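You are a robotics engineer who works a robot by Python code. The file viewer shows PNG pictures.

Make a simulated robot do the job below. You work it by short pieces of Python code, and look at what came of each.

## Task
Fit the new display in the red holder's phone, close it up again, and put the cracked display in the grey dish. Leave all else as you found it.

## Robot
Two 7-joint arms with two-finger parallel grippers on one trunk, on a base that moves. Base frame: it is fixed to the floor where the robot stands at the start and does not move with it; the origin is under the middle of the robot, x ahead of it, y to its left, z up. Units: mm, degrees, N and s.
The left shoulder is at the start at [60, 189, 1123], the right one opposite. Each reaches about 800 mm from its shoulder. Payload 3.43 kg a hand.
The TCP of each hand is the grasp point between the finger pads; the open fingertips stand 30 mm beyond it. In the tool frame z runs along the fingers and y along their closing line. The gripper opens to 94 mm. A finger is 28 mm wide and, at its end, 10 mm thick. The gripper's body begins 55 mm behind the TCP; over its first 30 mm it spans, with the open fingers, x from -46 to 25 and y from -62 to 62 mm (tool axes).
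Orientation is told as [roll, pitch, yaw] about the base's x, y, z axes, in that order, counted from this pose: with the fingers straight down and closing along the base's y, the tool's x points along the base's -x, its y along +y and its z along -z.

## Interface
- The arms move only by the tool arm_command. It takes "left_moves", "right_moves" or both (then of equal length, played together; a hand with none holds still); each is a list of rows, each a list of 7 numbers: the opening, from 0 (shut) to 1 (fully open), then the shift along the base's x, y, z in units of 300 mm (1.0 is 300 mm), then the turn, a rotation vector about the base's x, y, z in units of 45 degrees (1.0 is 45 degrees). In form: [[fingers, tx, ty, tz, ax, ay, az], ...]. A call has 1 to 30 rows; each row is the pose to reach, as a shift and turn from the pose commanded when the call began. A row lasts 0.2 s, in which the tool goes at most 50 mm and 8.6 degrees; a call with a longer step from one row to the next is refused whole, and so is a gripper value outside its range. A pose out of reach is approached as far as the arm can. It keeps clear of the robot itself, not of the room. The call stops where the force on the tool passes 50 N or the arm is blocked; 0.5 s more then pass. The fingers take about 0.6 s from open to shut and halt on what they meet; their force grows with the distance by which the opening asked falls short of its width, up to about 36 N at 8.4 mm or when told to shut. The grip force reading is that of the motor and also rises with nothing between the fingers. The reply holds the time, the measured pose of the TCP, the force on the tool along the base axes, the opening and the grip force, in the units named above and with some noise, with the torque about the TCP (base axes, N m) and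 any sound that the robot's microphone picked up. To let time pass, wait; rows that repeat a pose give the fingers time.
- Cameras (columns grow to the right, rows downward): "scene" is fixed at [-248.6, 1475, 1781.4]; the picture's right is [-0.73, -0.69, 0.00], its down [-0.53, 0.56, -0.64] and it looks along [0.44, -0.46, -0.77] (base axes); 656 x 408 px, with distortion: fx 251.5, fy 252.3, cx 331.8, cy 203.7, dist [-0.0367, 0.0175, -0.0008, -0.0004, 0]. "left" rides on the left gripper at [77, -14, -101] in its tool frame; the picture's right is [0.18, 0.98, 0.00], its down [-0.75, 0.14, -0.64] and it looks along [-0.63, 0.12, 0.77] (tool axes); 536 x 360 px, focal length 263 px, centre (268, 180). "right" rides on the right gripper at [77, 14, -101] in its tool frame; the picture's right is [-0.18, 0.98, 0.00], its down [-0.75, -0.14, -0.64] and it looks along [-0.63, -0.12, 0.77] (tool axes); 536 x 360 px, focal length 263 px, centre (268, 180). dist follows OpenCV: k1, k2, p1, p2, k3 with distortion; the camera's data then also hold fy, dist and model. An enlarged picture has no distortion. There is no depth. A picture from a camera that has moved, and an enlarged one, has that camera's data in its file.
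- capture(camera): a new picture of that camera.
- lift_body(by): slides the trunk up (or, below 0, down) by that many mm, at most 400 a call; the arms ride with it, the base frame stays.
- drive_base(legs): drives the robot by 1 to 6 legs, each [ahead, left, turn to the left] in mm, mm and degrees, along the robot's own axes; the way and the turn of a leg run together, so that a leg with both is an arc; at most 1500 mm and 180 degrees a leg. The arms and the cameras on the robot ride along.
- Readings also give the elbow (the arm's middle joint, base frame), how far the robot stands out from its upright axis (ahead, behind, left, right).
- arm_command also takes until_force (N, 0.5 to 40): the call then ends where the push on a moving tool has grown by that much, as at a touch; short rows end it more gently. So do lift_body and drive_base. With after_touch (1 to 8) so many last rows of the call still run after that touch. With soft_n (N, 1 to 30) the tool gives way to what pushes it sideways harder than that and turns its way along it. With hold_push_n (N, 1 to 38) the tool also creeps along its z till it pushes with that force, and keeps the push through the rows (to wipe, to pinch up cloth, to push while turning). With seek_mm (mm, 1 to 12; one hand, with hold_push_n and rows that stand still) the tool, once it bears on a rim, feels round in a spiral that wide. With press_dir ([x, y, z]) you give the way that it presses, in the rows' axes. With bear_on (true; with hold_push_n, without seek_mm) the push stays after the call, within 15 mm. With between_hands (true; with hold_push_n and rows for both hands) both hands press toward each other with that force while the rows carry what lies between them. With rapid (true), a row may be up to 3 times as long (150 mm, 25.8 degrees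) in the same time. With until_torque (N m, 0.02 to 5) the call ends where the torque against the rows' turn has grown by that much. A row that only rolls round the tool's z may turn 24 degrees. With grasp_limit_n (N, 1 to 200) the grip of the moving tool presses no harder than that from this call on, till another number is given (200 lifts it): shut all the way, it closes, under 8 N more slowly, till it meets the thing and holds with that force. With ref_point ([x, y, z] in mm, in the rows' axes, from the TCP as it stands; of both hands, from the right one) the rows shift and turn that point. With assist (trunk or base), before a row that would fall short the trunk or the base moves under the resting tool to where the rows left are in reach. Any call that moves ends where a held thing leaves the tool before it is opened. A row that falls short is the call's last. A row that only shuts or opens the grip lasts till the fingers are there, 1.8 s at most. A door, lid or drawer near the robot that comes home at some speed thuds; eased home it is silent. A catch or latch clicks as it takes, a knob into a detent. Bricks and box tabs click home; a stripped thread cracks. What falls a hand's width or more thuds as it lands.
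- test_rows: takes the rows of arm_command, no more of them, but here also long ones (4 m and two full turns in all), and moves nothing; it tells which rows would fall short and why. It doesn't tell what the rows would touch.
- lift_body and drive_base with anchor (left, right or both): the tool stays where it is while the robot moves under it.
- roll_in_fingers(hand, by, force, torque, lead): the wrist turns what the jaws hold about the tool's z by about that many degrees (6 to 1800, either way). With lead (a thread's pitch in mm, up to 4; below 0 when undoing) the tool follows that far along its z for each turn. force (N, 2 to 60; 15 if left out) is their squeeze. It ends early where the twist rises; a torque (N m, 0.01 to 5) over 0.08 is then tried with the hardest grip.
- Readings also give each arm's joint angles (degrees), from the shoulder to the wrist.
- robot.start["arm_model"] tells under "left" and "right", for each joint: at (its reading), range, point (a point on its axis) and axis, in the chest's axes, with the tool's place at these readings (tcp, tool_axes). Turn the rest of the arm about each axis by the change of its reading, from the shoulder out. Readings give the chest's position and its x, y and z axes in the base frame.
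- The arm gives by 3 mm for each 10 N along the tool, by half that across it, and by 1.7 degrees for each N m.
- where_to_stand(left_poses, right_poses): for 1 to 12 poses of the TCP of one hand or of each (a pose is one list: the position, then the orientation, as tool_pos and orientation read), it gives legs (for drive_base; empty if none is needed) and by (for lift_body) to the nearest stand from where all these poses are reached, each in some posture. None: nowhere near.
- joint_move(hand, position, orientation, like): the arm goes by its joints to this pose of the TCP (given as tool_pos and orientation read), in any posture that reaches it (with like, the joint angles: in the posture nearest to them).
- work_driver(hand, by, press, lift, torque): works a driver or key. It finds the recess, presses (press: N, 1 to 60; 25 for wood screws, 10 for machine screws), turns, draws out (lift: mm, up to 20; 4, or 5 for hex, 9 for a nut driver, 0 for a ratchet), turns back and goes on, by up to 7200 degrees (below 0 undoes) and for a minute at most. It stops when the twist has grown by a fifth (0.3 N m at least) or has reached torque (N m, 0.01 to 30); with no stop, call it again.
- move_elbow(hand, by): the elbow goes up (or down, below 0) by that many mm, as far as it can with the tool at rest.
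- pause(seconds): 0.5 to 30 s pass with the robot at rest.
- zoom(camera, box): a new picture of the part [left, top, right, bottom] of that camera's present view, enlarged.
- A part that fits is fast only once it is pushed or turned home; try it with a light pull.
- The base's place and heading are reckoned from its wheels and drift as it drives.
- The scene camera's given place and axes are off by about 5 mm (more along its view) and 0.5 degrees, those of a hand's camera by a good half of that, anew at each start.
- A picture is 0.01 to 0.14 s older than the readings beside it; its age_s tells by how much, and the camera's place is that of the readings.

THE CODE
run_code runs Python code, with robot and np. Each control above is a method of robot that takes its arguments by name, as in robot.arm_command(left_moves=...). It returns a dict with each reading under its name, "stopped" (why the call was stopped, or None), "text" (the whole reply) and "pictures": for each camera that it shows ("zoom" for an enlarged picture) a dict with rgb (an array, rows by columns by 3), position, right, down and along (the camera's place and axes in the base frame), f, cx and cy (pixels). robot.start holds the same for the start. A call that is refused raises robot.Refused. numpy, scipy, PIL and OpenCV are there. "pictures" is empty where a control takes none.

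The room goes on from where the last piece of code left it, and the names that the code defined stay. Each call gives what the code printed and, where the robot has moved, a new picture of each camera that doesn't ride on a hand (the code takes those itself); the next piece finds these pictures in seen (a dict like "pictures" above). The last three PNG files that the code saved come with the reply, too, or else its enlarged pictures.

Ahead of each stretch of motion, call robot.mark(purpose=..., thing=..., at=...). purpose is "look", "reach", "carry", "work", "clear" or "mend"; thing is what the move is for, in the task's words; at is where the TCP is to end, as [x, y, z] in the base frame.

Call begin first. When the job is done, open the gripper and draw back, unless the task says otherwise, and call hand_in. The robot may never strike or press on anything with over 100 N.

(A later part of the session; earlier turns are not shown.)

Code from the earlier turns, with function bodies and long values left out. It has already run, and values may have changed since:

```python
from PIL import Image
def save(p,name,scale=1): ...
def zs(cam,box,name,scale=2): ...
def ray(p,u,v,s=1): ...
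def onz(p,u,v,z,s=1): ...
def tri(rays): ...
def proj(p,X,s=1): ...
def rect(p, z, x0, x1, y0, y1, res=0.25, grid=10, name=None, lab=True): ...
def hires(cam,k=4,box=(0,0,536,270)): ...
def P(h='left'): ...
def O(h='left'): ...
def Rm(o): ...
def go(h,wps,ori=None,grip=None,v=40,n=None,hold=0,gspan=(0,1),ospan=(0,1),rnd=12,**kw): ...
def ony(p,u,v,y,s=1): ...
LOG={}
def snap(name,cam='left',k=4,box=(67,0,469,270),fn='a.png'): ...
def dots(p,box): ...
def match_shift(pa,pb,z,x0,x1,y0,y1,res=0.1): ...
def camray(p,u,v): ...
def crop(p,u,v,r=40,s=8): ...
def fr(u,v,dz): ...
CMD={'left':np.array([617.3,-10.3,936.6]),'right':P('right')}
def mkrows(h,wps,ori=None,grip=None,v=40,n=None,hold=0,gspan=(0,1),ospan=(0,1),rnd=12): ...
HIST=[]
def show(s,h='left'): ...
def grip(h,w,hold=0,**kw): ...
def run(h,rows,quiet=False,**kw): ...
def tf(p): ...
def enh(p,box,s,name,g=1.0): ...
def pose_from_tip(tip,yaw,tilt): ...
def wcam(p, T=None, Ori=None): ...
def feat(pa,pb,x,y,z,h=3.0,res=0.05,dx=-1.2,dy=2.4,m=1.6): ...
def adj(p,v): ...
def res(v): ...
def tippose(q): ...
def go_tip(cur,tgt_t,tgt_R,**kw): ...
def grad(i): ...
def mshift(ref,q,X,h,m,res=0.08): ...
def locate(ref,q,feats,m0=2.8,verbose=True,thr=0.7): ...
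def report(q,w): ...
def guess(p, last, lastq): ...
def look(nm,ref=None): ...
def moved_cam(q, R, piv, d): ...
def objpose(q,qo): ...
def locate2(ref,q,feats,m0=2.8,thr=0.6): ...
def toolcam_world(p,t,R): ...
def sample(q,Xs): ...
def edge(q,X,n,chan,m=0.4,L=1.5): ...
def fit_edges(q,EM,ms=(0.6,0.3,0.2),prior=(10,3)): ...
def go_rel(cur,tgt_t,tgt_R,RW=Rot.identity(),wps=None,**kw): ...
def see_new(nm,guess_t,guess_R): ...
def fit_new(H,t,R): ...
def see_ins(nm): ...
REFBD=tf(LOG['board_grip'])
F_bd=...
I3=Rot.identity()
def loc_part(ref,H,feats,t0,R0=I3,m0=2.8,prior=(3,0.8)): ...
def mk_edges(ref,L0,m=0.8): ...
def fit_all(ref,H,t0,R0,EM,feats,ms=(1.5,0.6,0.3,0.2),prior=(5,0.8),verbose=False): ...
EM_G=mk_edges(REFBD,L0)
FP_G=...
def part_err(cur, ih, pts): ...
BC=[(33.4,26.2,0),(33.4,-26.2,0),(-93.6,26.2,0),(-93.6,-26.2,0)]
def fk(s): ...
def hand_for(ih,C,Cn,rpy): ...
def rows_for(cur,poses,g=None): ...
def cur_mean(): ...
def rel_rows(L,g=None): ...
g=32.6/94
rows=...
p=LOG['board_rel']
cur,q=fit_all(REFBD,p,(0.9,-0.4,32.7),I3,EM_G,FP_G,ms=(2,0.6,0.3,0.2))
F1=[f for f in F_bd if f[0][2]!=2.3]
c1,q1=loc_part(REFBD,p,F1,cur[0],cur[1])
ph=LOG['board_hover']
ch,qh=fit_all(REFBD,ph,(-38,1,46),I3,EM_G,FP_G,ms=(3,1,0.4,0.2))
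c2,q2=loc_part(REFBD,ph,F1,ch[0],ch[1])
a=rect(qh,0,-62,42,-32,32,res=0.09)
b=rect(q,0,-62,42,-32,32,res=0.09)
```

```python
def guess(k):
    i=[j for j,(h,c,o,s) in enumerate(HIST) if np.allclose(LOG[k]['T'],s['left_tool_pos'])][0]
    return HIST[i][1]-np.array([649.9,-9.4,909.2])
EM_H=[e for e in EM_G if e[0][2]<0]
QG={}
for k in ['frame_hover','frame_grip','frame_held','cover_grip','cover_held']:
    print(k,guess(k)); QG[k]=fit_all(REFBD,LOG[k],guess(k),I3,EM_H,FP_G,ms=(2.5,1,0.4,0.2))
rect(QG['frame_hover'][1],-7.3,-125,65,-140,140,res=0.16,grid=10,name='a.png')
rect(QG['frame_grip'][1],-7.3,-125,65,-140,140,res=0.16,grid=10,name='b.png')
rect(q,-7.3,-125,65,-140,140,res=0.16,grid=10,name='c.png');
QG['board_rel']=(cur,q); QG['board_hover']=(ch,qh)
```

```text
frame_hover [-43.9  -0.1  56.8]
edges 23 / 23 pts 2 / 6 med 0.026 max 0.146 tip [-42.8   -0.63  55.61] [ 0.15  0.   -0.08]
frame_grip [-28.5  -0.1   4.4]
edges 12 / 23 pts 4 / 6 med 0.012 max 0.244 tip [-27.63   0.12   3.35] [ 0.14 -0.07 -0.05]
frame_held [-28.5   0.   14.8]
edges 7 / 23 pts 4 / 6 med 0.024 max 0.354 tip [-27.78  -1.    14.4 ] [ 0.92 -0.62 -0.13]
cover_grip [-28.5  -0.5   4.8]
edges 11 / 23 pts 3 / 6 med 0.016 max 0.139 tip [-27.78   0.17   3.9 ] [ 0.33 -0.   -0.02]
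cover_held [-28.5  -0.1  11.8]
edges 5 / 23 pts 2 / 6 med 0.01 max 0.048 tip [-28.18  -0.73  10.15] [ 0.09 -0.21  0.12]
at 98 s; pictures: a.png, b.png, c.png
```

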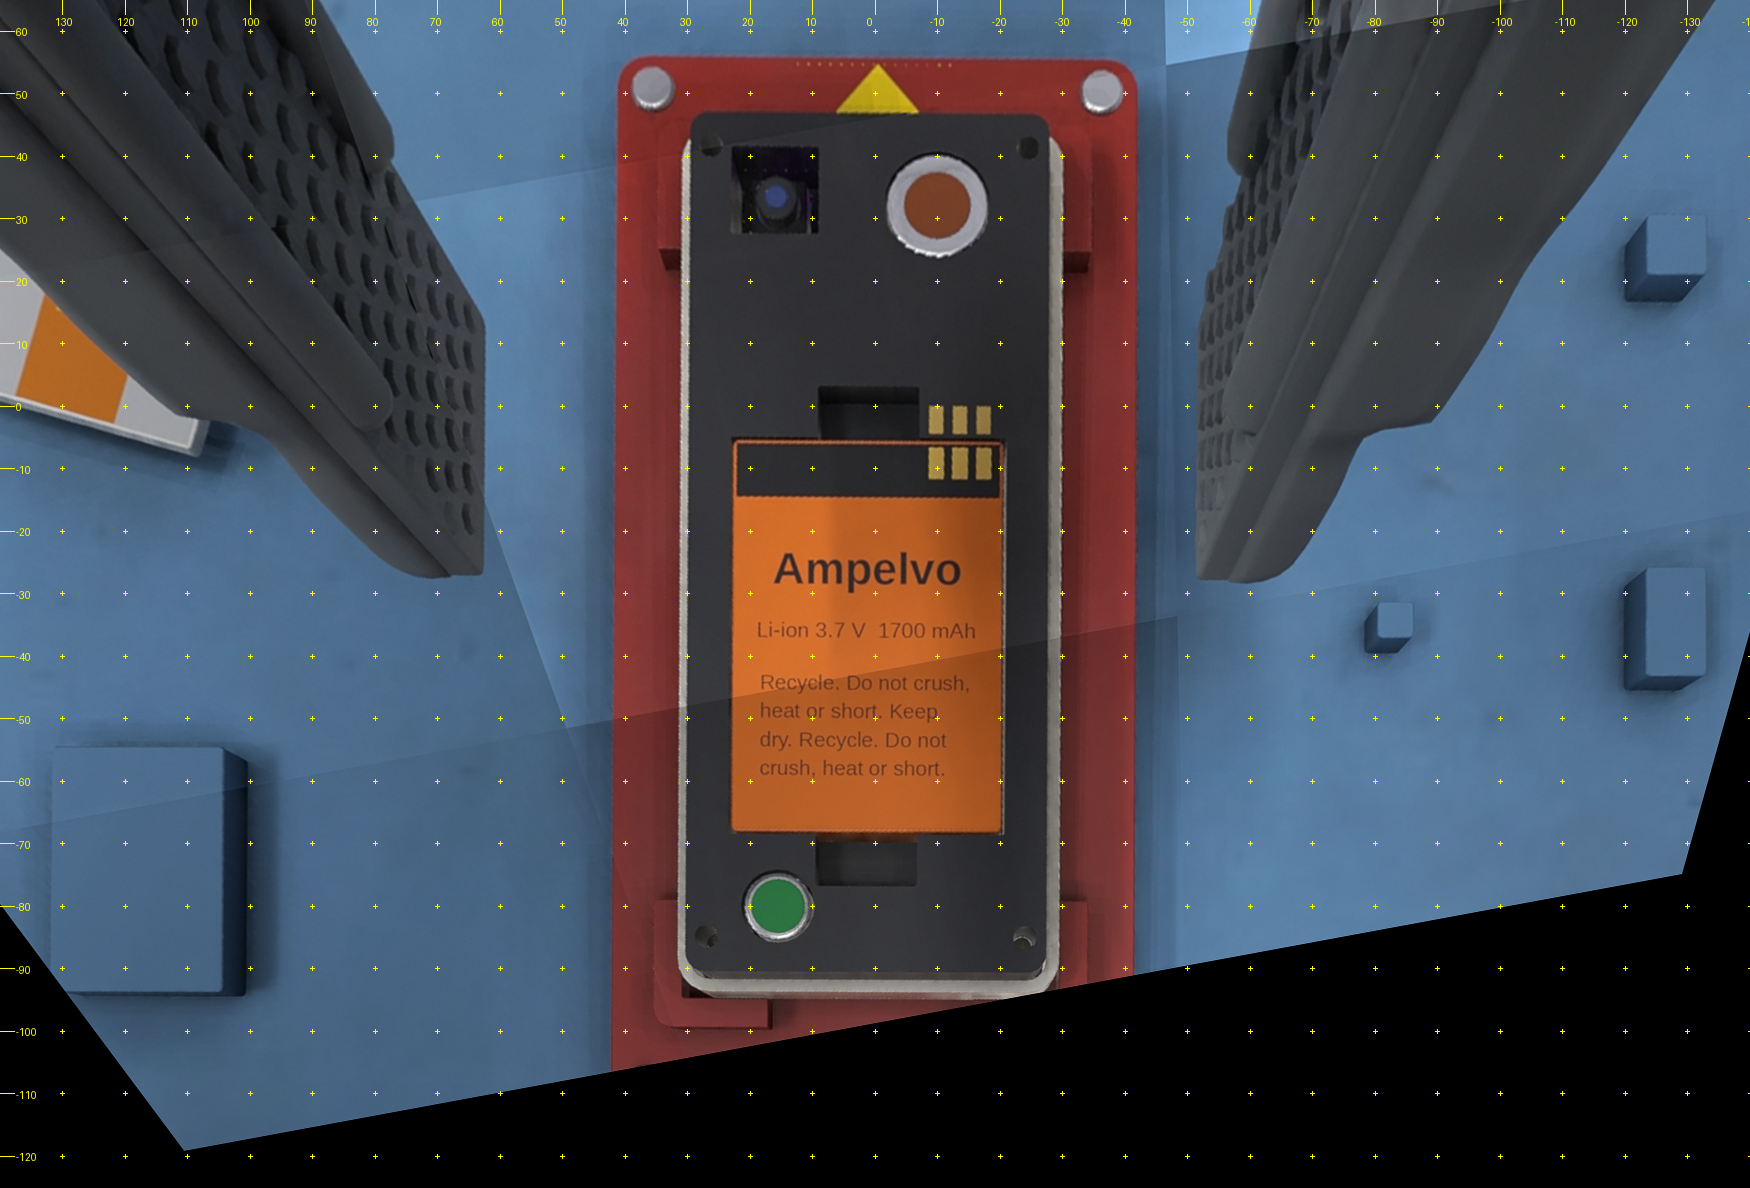

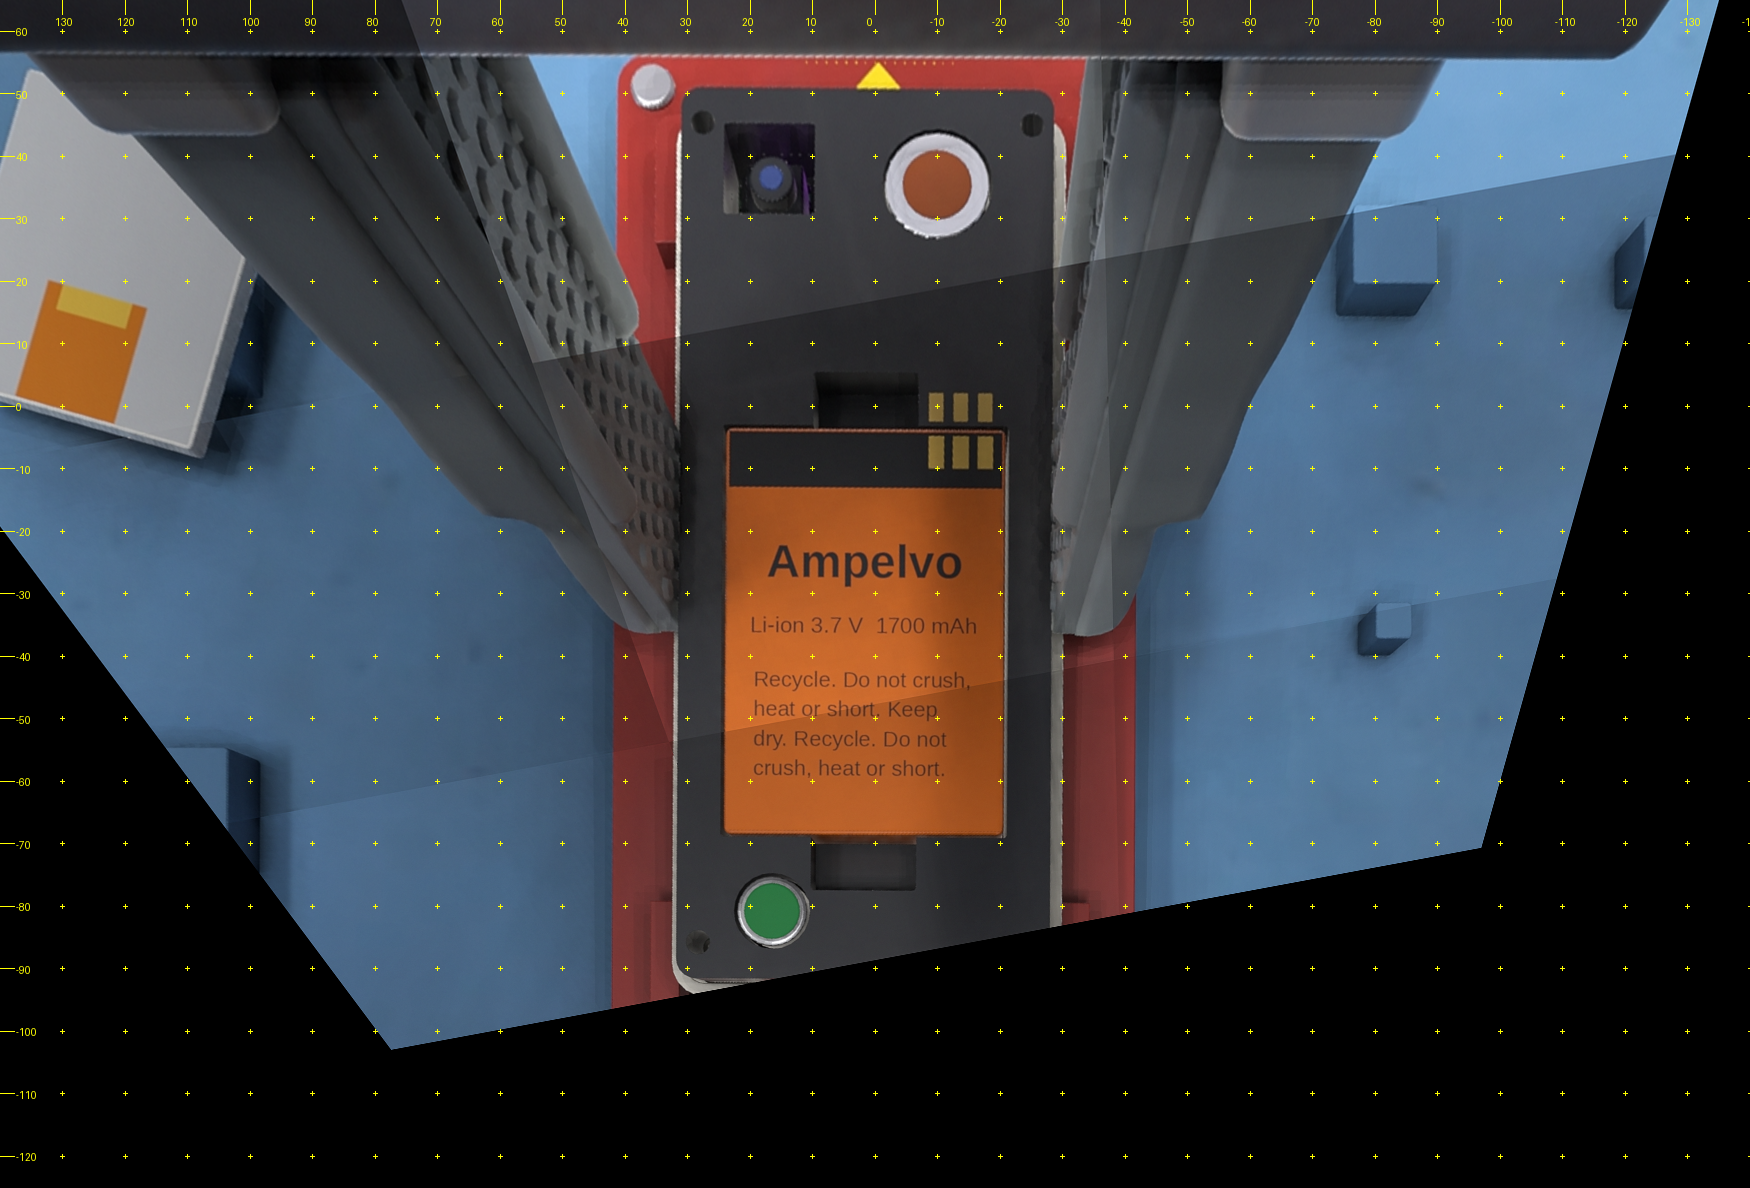

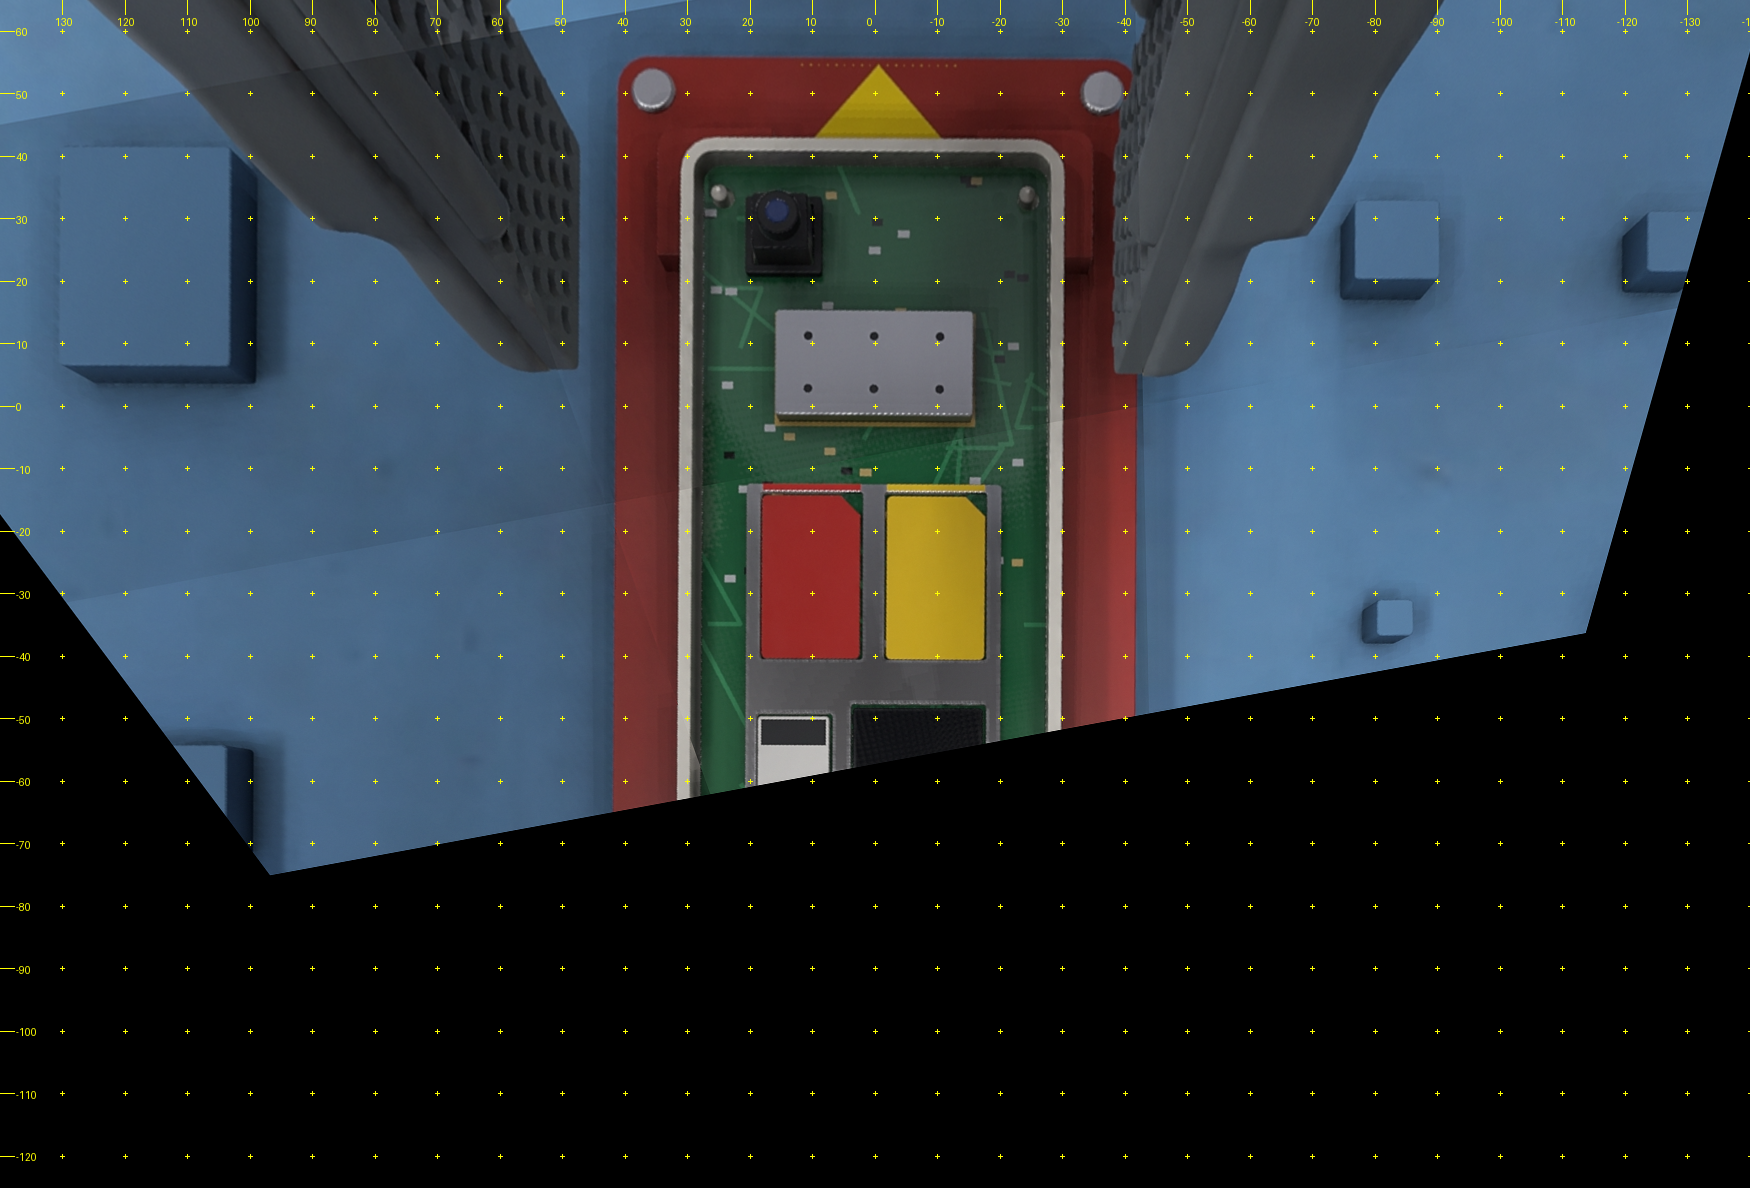

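```python
REFF=QG['frame_grip'][1]; qhv=QG['frame_hover'][1]
# static marks as seen in the seated picture
L0=[((x,42.0,-7.3),(0,1,0),(-1,0,1)) for x in (-90,-82,-74,-66,-58,-50,-43)]+[((x,-41.55,-7.3),(0,-1,0),(-1,0,1)) for x in (-76,-68,-60,-52,-44)]
EM_F=mk_edges(REFF,L0)
FP_F=[((-33.3,-84.2,-9.5),3.6),((21.6,-77.7,-9.5),2.5),((21.6,-91.2,-9.5),2.5),((-53.9,105.7,-9.5),2.5),((54.0,-0.5,-7.3),1.8),((50.5,35.3,-6.8),3.6)]
ch,qhv=fit_all(REFF,LOG['frame_hover'],*QG['frame_hover'][0],EM_F,FP_F,ms=(1,0.4,0.2),verbose=True)
def tri2(qa,qb,X,h,m=2.5):
    X=np.array(X,float); d,sc=mshift(qa,qb,X,h,m)
    if d is None: return None
    A=np.zeros((3,3)); b=np.zeros(3)
    for o,Y in ((qa['position'],X),(qb['position'],X+d)):
        u=Y-o; u/=np.linalg.norm(u); M=np.eye(3)-np.outer(u,u); A+=M; b+=M@o
    return np.linalg.solve(A,b),sc
for X,h in [((-10.5,-13.5,9),2.5),((-11,-17,9),2.5),((29,22.5,9),2.5),((29,-23,9),2.5),((-87.5,23.5,9),2.5),((-33,10,9),3),((-33,-8,9),3),((19,-10.4,9),6)]:
    print(X,tri2(REFF,qhv,X,h))
rect(REFF,9,-100,45,-40,40,res=0.1,grid=10,name='a.png');
Image.fromarray(LOG['frame_held']['rgb']).save('b.png')
Image.fromarray(LOG['frame_down']['rgb']).save('c.png')
```

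```text
edges 12 / 12 pts 4 / 6 med 0.022 max 0.166 tip [-42.89  -0.55  55.68] [ 0.06 -0.11 -0.12]
[ 0.   -0.02 -0.02  0.   -0.01  0.01 -0.02 -0.04 -0.02  0.02 -0.03 -0.03  0.02 -0.06 -0.02  0.17 -0.02  0.    0.02 -0.04  0.    0.    0.   -0.    0.   -0.  ]
(-10.5, -13.5, 9) (array([ -9.47, -13.48,   7.59]), np.float32(0.8845686))
(-11, -17, 9) (array([ -9.92, -17.03,   7.51]), np.float32(0.9203861))
(29, 22.5, 9) (array([29.64, 22.71,  8.38]), np.float32(0.6398272))
(29, -23, 9) (array([ 30.02, -23.09,   8.02]), np.float32(0.8234438))
(-87.5, 23.5, 9) (array([-86.98,  24.86,   4.5 ]), np.float32(0.5160389))
(-33, 10, 9) (array([-32.33,  10.22,   7.78]), np.float32(0.9182417))
(-33, -8, 9) (array([-32.13,  -7.93,   7.4 ]), np.float32(0.9002964))
(19, -10.4, 9) (array([ 19.86, -10.39,   8.11]), np.float32(0.94511116))
at 98 s; pictures: a.png, b.png, c.png
```

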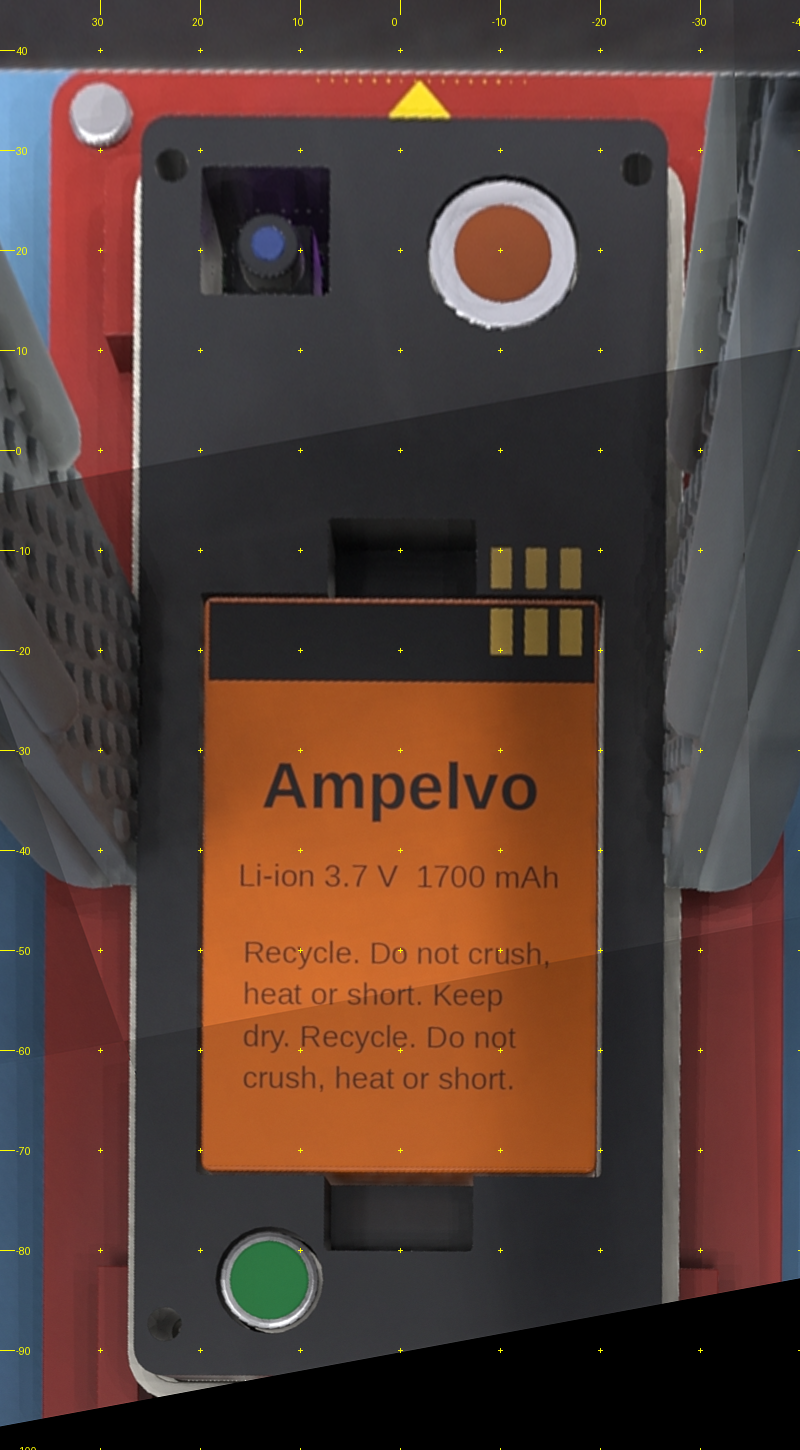

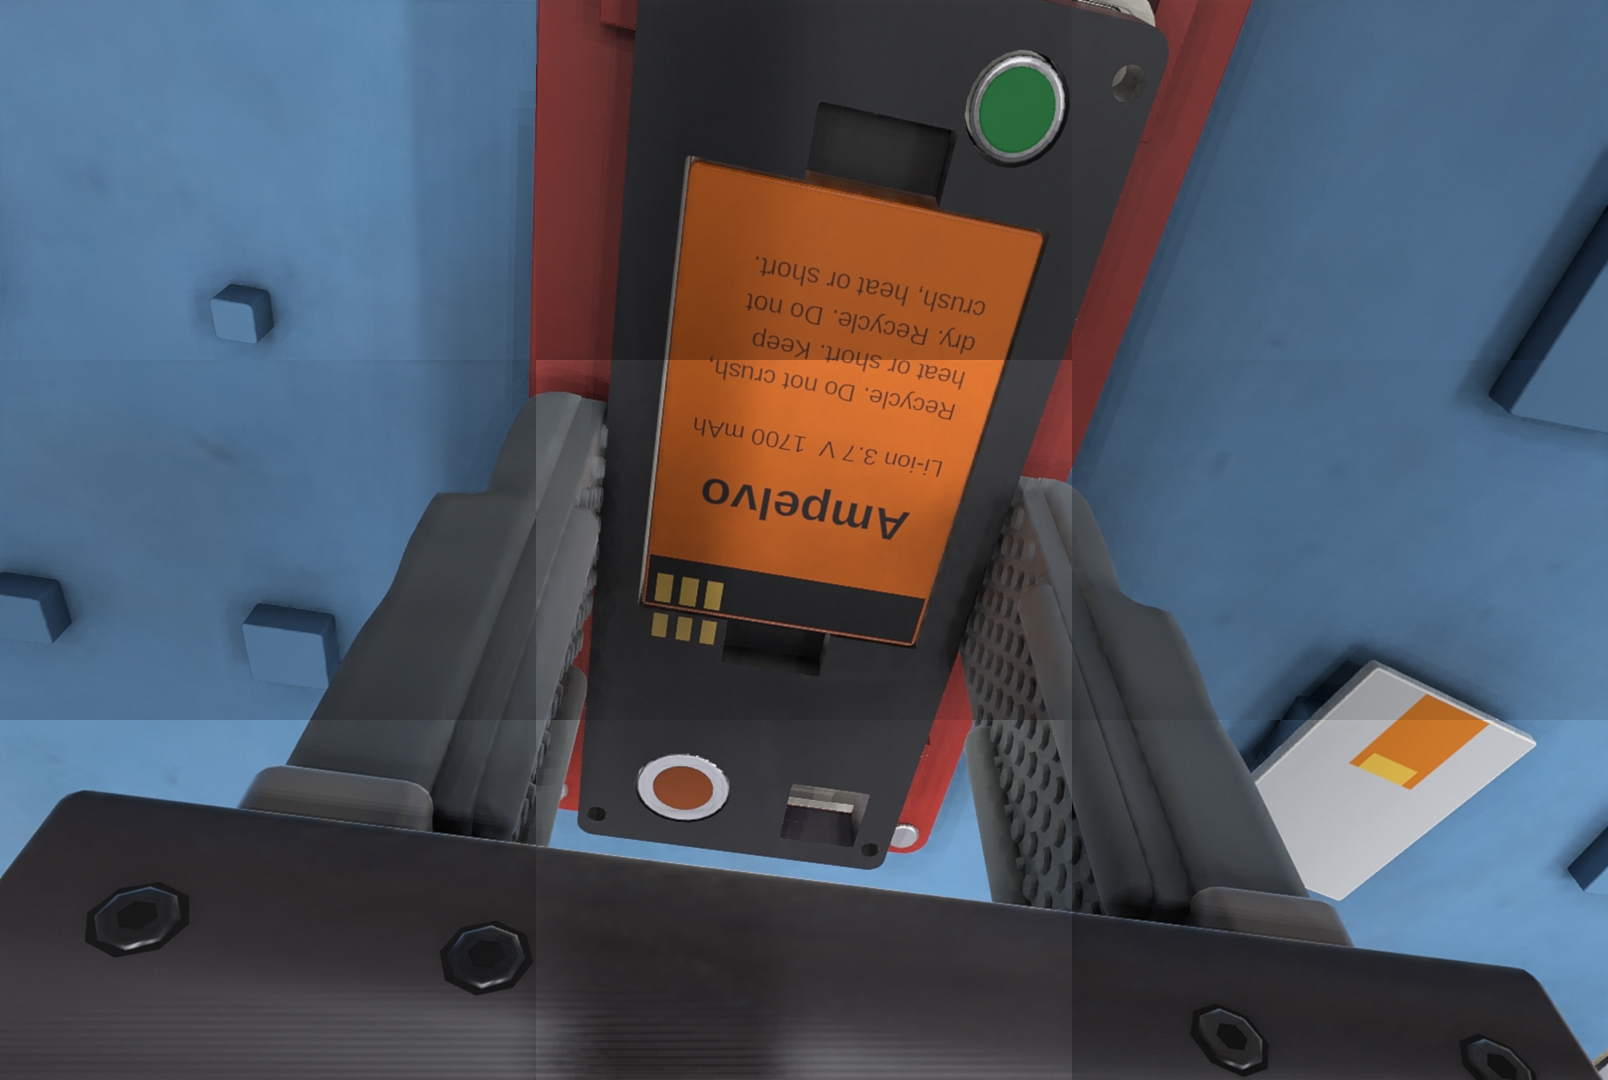

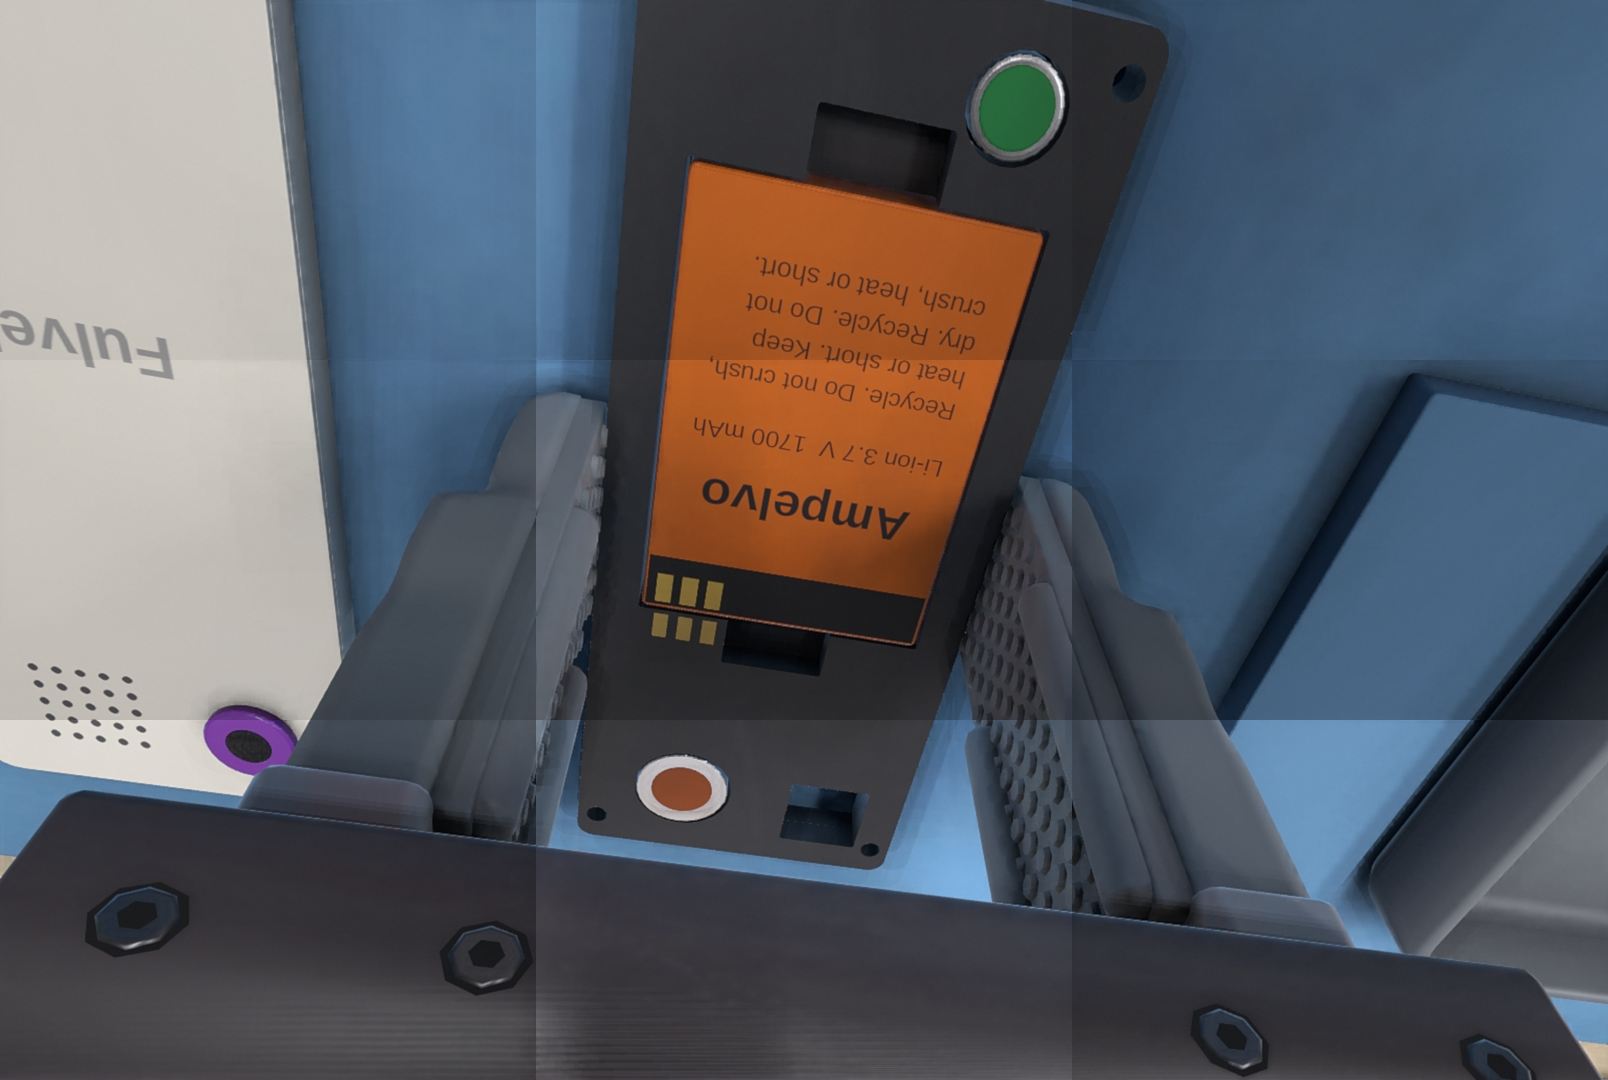

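```python
ZF=7.7
def cv(x,y,z0=9,z1=ZF,q=REFF):
    o=q['position']; k=(o[2]-z1)/(o[2]-z0); return (round(o[0]+(x-o[0])*k,2),round(o[1]+(y-o[1])*k,2),z1)
F_fr=[(cv(-11.8,-10.1),2.6),(cv(-11.8,-17.0),2.6),(cv(28.5,23),2.2),(cv(28.1,-23.7),2.2),(cv(-80,7.4),1.6),(cv(-80,-7.2),1.6),(cv(-7,7),1.5),(cv(-7,-7.5),1.5)]
L0=[(cv(x,-26.3),(0,-1,0),(1,0,1)) for x in (-80,-70,-60,-50,12,20)]+[(cv(x,26.3),(0,1,0),(1,0,1)) for x in (-84,-75,-65,-55,-47,-5,5,15,24)]+[(cv(33.3,y),(1,0,0),(1,0,1)) for y in (-20,-10,8,18)]
L0+=[(cv(-87.4+1.65*np.cos(a),23.6+1.65*np.sin(a)),(np.cos(a),np.sin(a),0),(1,1,1)) for a in ()]
EM_fr=mk_edges(REFF,L0)
print([np.round(e[0][:2],2).tolist() for e in EM_fr])
TF0=QG['frame_grip'][0]
for k in ['frame_held','frame_down']:
    fit_all(REFF,LOG[k],TF0[0],TF0[1],EM_fr,F_fr,ms=(0.8,0.4,0.2))
print(TF0[0],TF0[1].as_euler('xyz',degrees=True))
fit_all(REFF,LOG['frame_held'],(-28,-0.5,14),I3,EM_F,FP_F,verbose=True)
robot.mark(purpose='reach',thing='mid frame',at=[803,24,897])
s=go('left',[[770,17,944],[803,24,925],[803,24,903]],ori=[0.1,0,0],grip=64,rnd=25,hold=0)
p=snap('frame_re')
cf,qf=fit_all(REFF,p,TF0[0]+[0,0,7.3],TF0[1],EM_fr,F_fr,ms=(2.5,1,0.4,0.2))
```

```text
[[-79.79, -26.3], [-69.68, -26.35], [-59.58, -26.41], [-49.47, -26.47], [13.18, -26.77], [21.26, -26.82], [-83.83, 27.05], [-74.73, 26.99], [-64.63, 26.92], [-54.52, 26.85], [-46.44, 26.81], [-4.0, 26.51], [6.11, 26.43], [16.21, 26.37], [25.31, 26.31], [34.51, -20.07], [34.56, -9.97], [34.76, 8.22], [34.82, 18.33]]
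edges 19 / 19 pts 8 / 8 med 0.009 max 0.028 tip [-27.62   0.12   3.31] [ 0.12 -0.09 -0.07]
edges 18 / 19 pts 6 / 8 med 0.01 max 0.12 tip [-27.58   0.12   3.23] [ 0.13 -0.1  -0.09]
[-27.63   0.12   3.35] [ 0.14 -0.07 -0.05]
edges 12 / 12 pts 4 / 6 med 0.009 max 0.029 tip [-28.03  -0.56  14.36] [ 0.15  0.08 -0.05]
[ 0.01 -0.   -0.01 -0.01 -0.03  0.01 -0.   -0.02 -0.01 -0.01  0.   -0.02  0.03 -0.02 -0.01 -0.01 -0.01 -0.01 -0.01  0.02  0.    0.   -0.   -0.    0.    0.  ]
t 99.4 left pos [806.3, 24.7, 904.5] ori [0.0, -0.2, 0.0] F [-0.5, 0.6, 0.3] T [0.01, -0.01, 0.01] w 64.3 gf 0.0 stopped None | cmd [803.  24. 903.] [0.1 0.  0. ]
frame_re cam [ 727.8    9.4 1006.1] rel [-78.14 -15.3  101.87]
edges 19 / 19 pts 7 / 8 med 0.013 max 0.128 tip [-25.57  -0.09  11.41] [ 0.34 -0.05 -0.11]
at 99 s; pictures: scene, a.png
```

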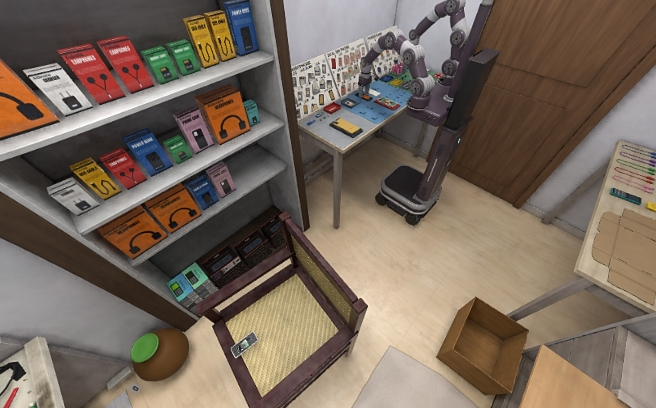

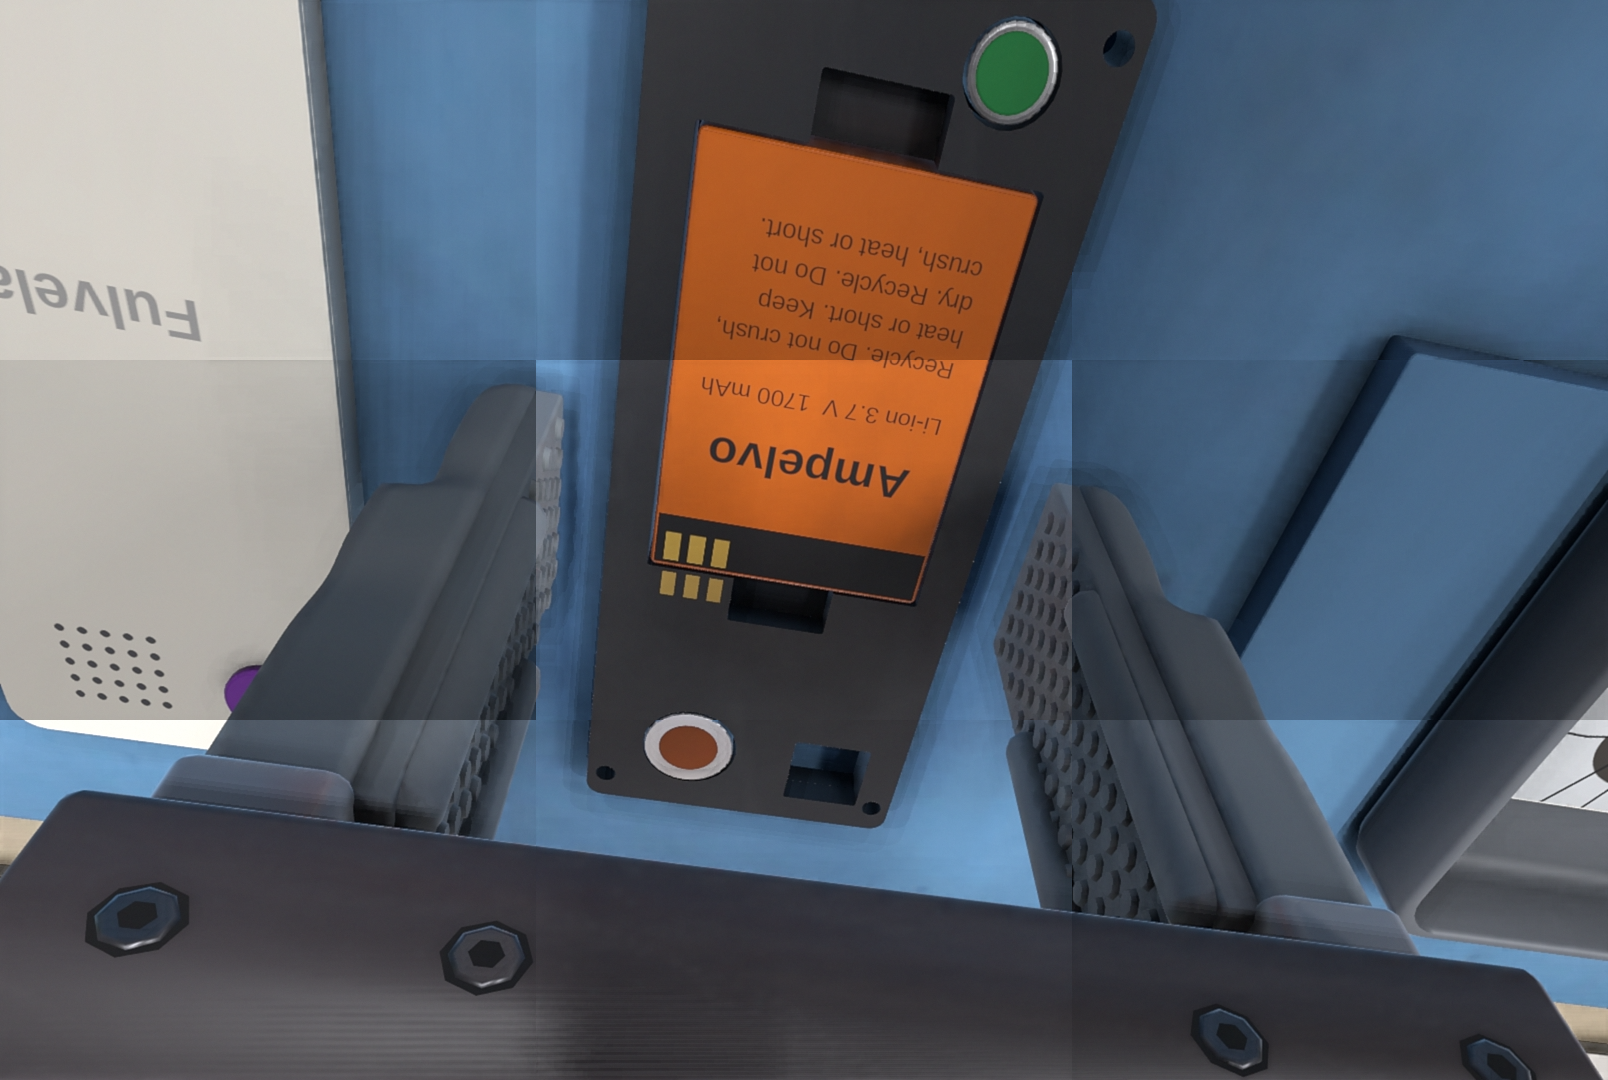

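```python
e=CMD['left']+np.array([-3.0,0.1,-6.4])
rows=mkrows('left',[e],ori=[-0.05,0,0.05],grip=58,n=3)
rows.append([0.0]+rows[-1][1:]); rows.append(rows[-1]); rows.append(rows[-1])
s=run('left',rows,grasp_limit_n=30)
p=snap('frame_g2')
ihf,qf=fit_all(REFF,p,(-29,0,5),TF0[1],EM_fr,F_fr,ms=(2,1,0.4,0.2))
```

```text
t 101.2 left pos [801.7, 23.3, 896.1] ori [-0.1, -0.2, 0.0] F [0.4, -0.1, 0.5] T [-0.04, 0.0, -0.01] w 52.1 gf 27.4 stopped None | cmd [800.   24.1 896.6] [-0.05  0.    0.05]
frame_g2 cam [723.5   9.3 999.6] rel [-77.84 -14.18 103.75]
edges 18 / 19 pts 7 / 8 med 0.012 max 0.131 tip [-29.23   0.12   4.61] [ 0.26 -0.03 -0.08]
at 101 s; pictures: scene, a.png
```

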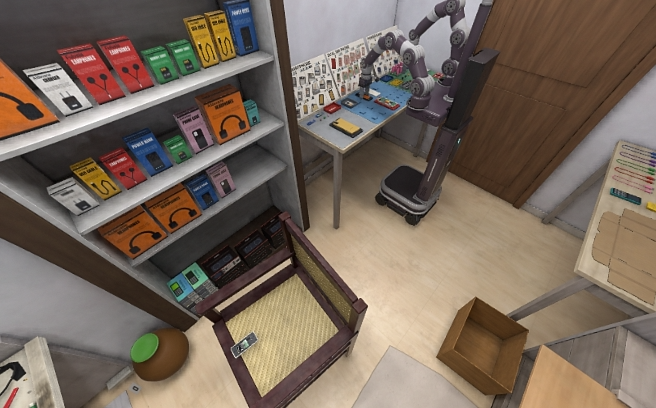

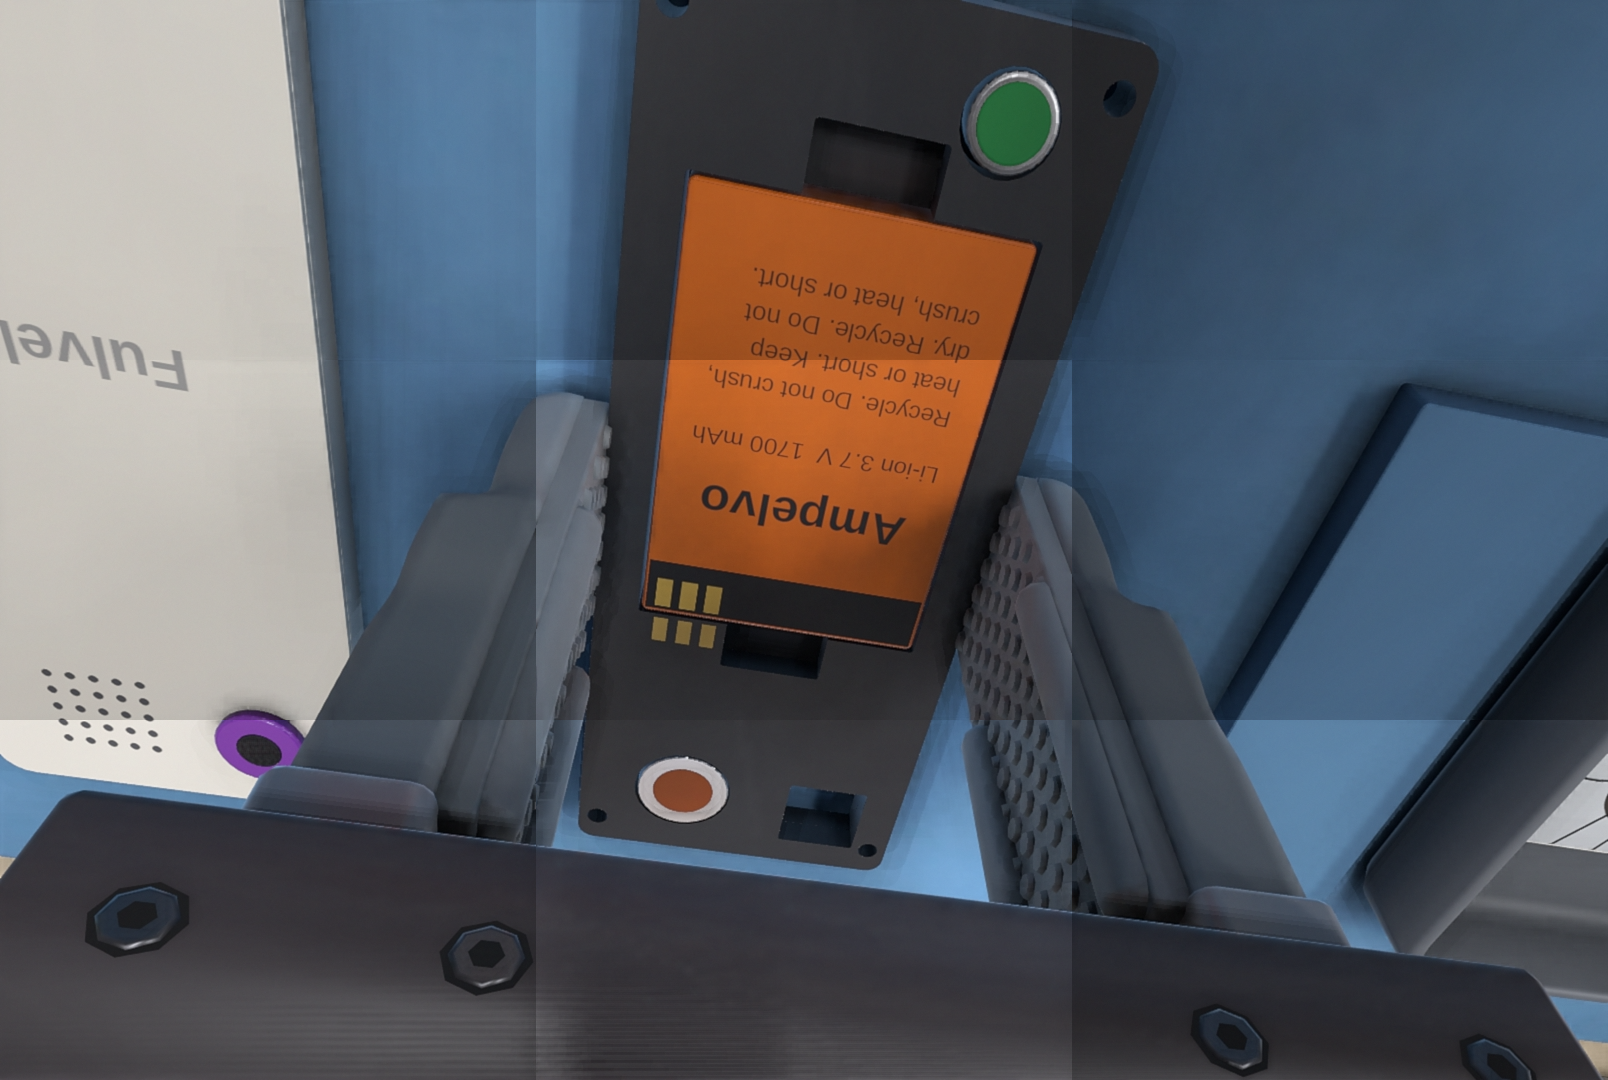

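```python
A=onz(qf,815,843,8.3); B0=onz(qf,818,813,8.3); o=qf['position']; k=(A[0]-o[0])/(B0[0]-o[0]); print('hole wall bottom z',o[2]+(8.3-o[2])*k, A)
OFF=np.array([649.4,-9.1,909.25]); OOFF=np.array([0.15,-0.02,-0.27])
def cmd_for(pose):
    t,R=pose; return t+R.apply([0,0,30.])-[0,0,30.]+OFF, R.as_euler('xyz',degrees=True)-OOFF
Cf=np.array([33.5,-26.7,0.2])
HP=hand_for(ihf,Cf,(Cf[0]-1.0,Cf[1]+1.0,5.6),(2.2,1.2,0))
e,o=cmd_for(HP); print(e,o)
robot.mark(purpose='carry',thing='mid frame',at=[620.2,-9.1,913.8])
s=go('left',[[800,24,925],[770,19,942],[650,-4,942],[e[0],e[1],938],e],ori=o,rnd=14,v=36,ospan=(0.2,0.9))
p=snap('frame_in1')
cur,q=fit_all(REFF,p,HP[0],HP[1],EM_F,FP_F,ms=(2,1,0.4,0.2))
ihf1,_=fit_all(REFF,p,ihf[0],ihf[1],EM_fr,F_fr,ms=(0.6,0.3,0.2))
FC=[(33.5,26.3,0.2),(33.5,-26.7,0.2),(-93.6,27,0.2),(-93.6,-26,0.2)]
part_err(cur,ihf1,FC)
```

```text
hole wall bottom z 0.8840928561865269 [29.04 13.77  8.3 ]
[619.91  -9.45 921.57] [2.3  1.19 0.19]
t 103.6 left pos [621.2, -8.7, 922.6] ori [1.9, 1.0, 0.0] F [-0.5, -0.5, -1.3] T [0.01, 0.01, 0.01] w 52.1 gf 27.1 stopped None | cmd [619.91  -9.45 921.57] [2.3  1.19 0.19]
frame_in1 cam [ 546.5  -25.8 1025.2] rel [-76.48 -13.73 101.79]
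edges 12 / 12 pts 4 / 6 med 0.009 max 0.036 tip [-29.11   1.68  13.66] [ 2.25  1.06 -0.  ]
edges 19 / 19 pts 7 / 8 med 0.032 max 0.216 tip [-29.12   0.2    4.41] [ 0.22 -0.16 -0.14]
[33.5 26.3  0.2] -> [-0.15  1.77  8.86]
[ 33.5 -26.7   0.2] -> [-0.05  1.8   6.98]
[-93.6  27.    0.2] -> [-0.12  1.45 11.57]
[-93.6 -26.    0.2] -> [-0.03  1.48  9.69]
at 104 s; pictures: scene, a.png
```

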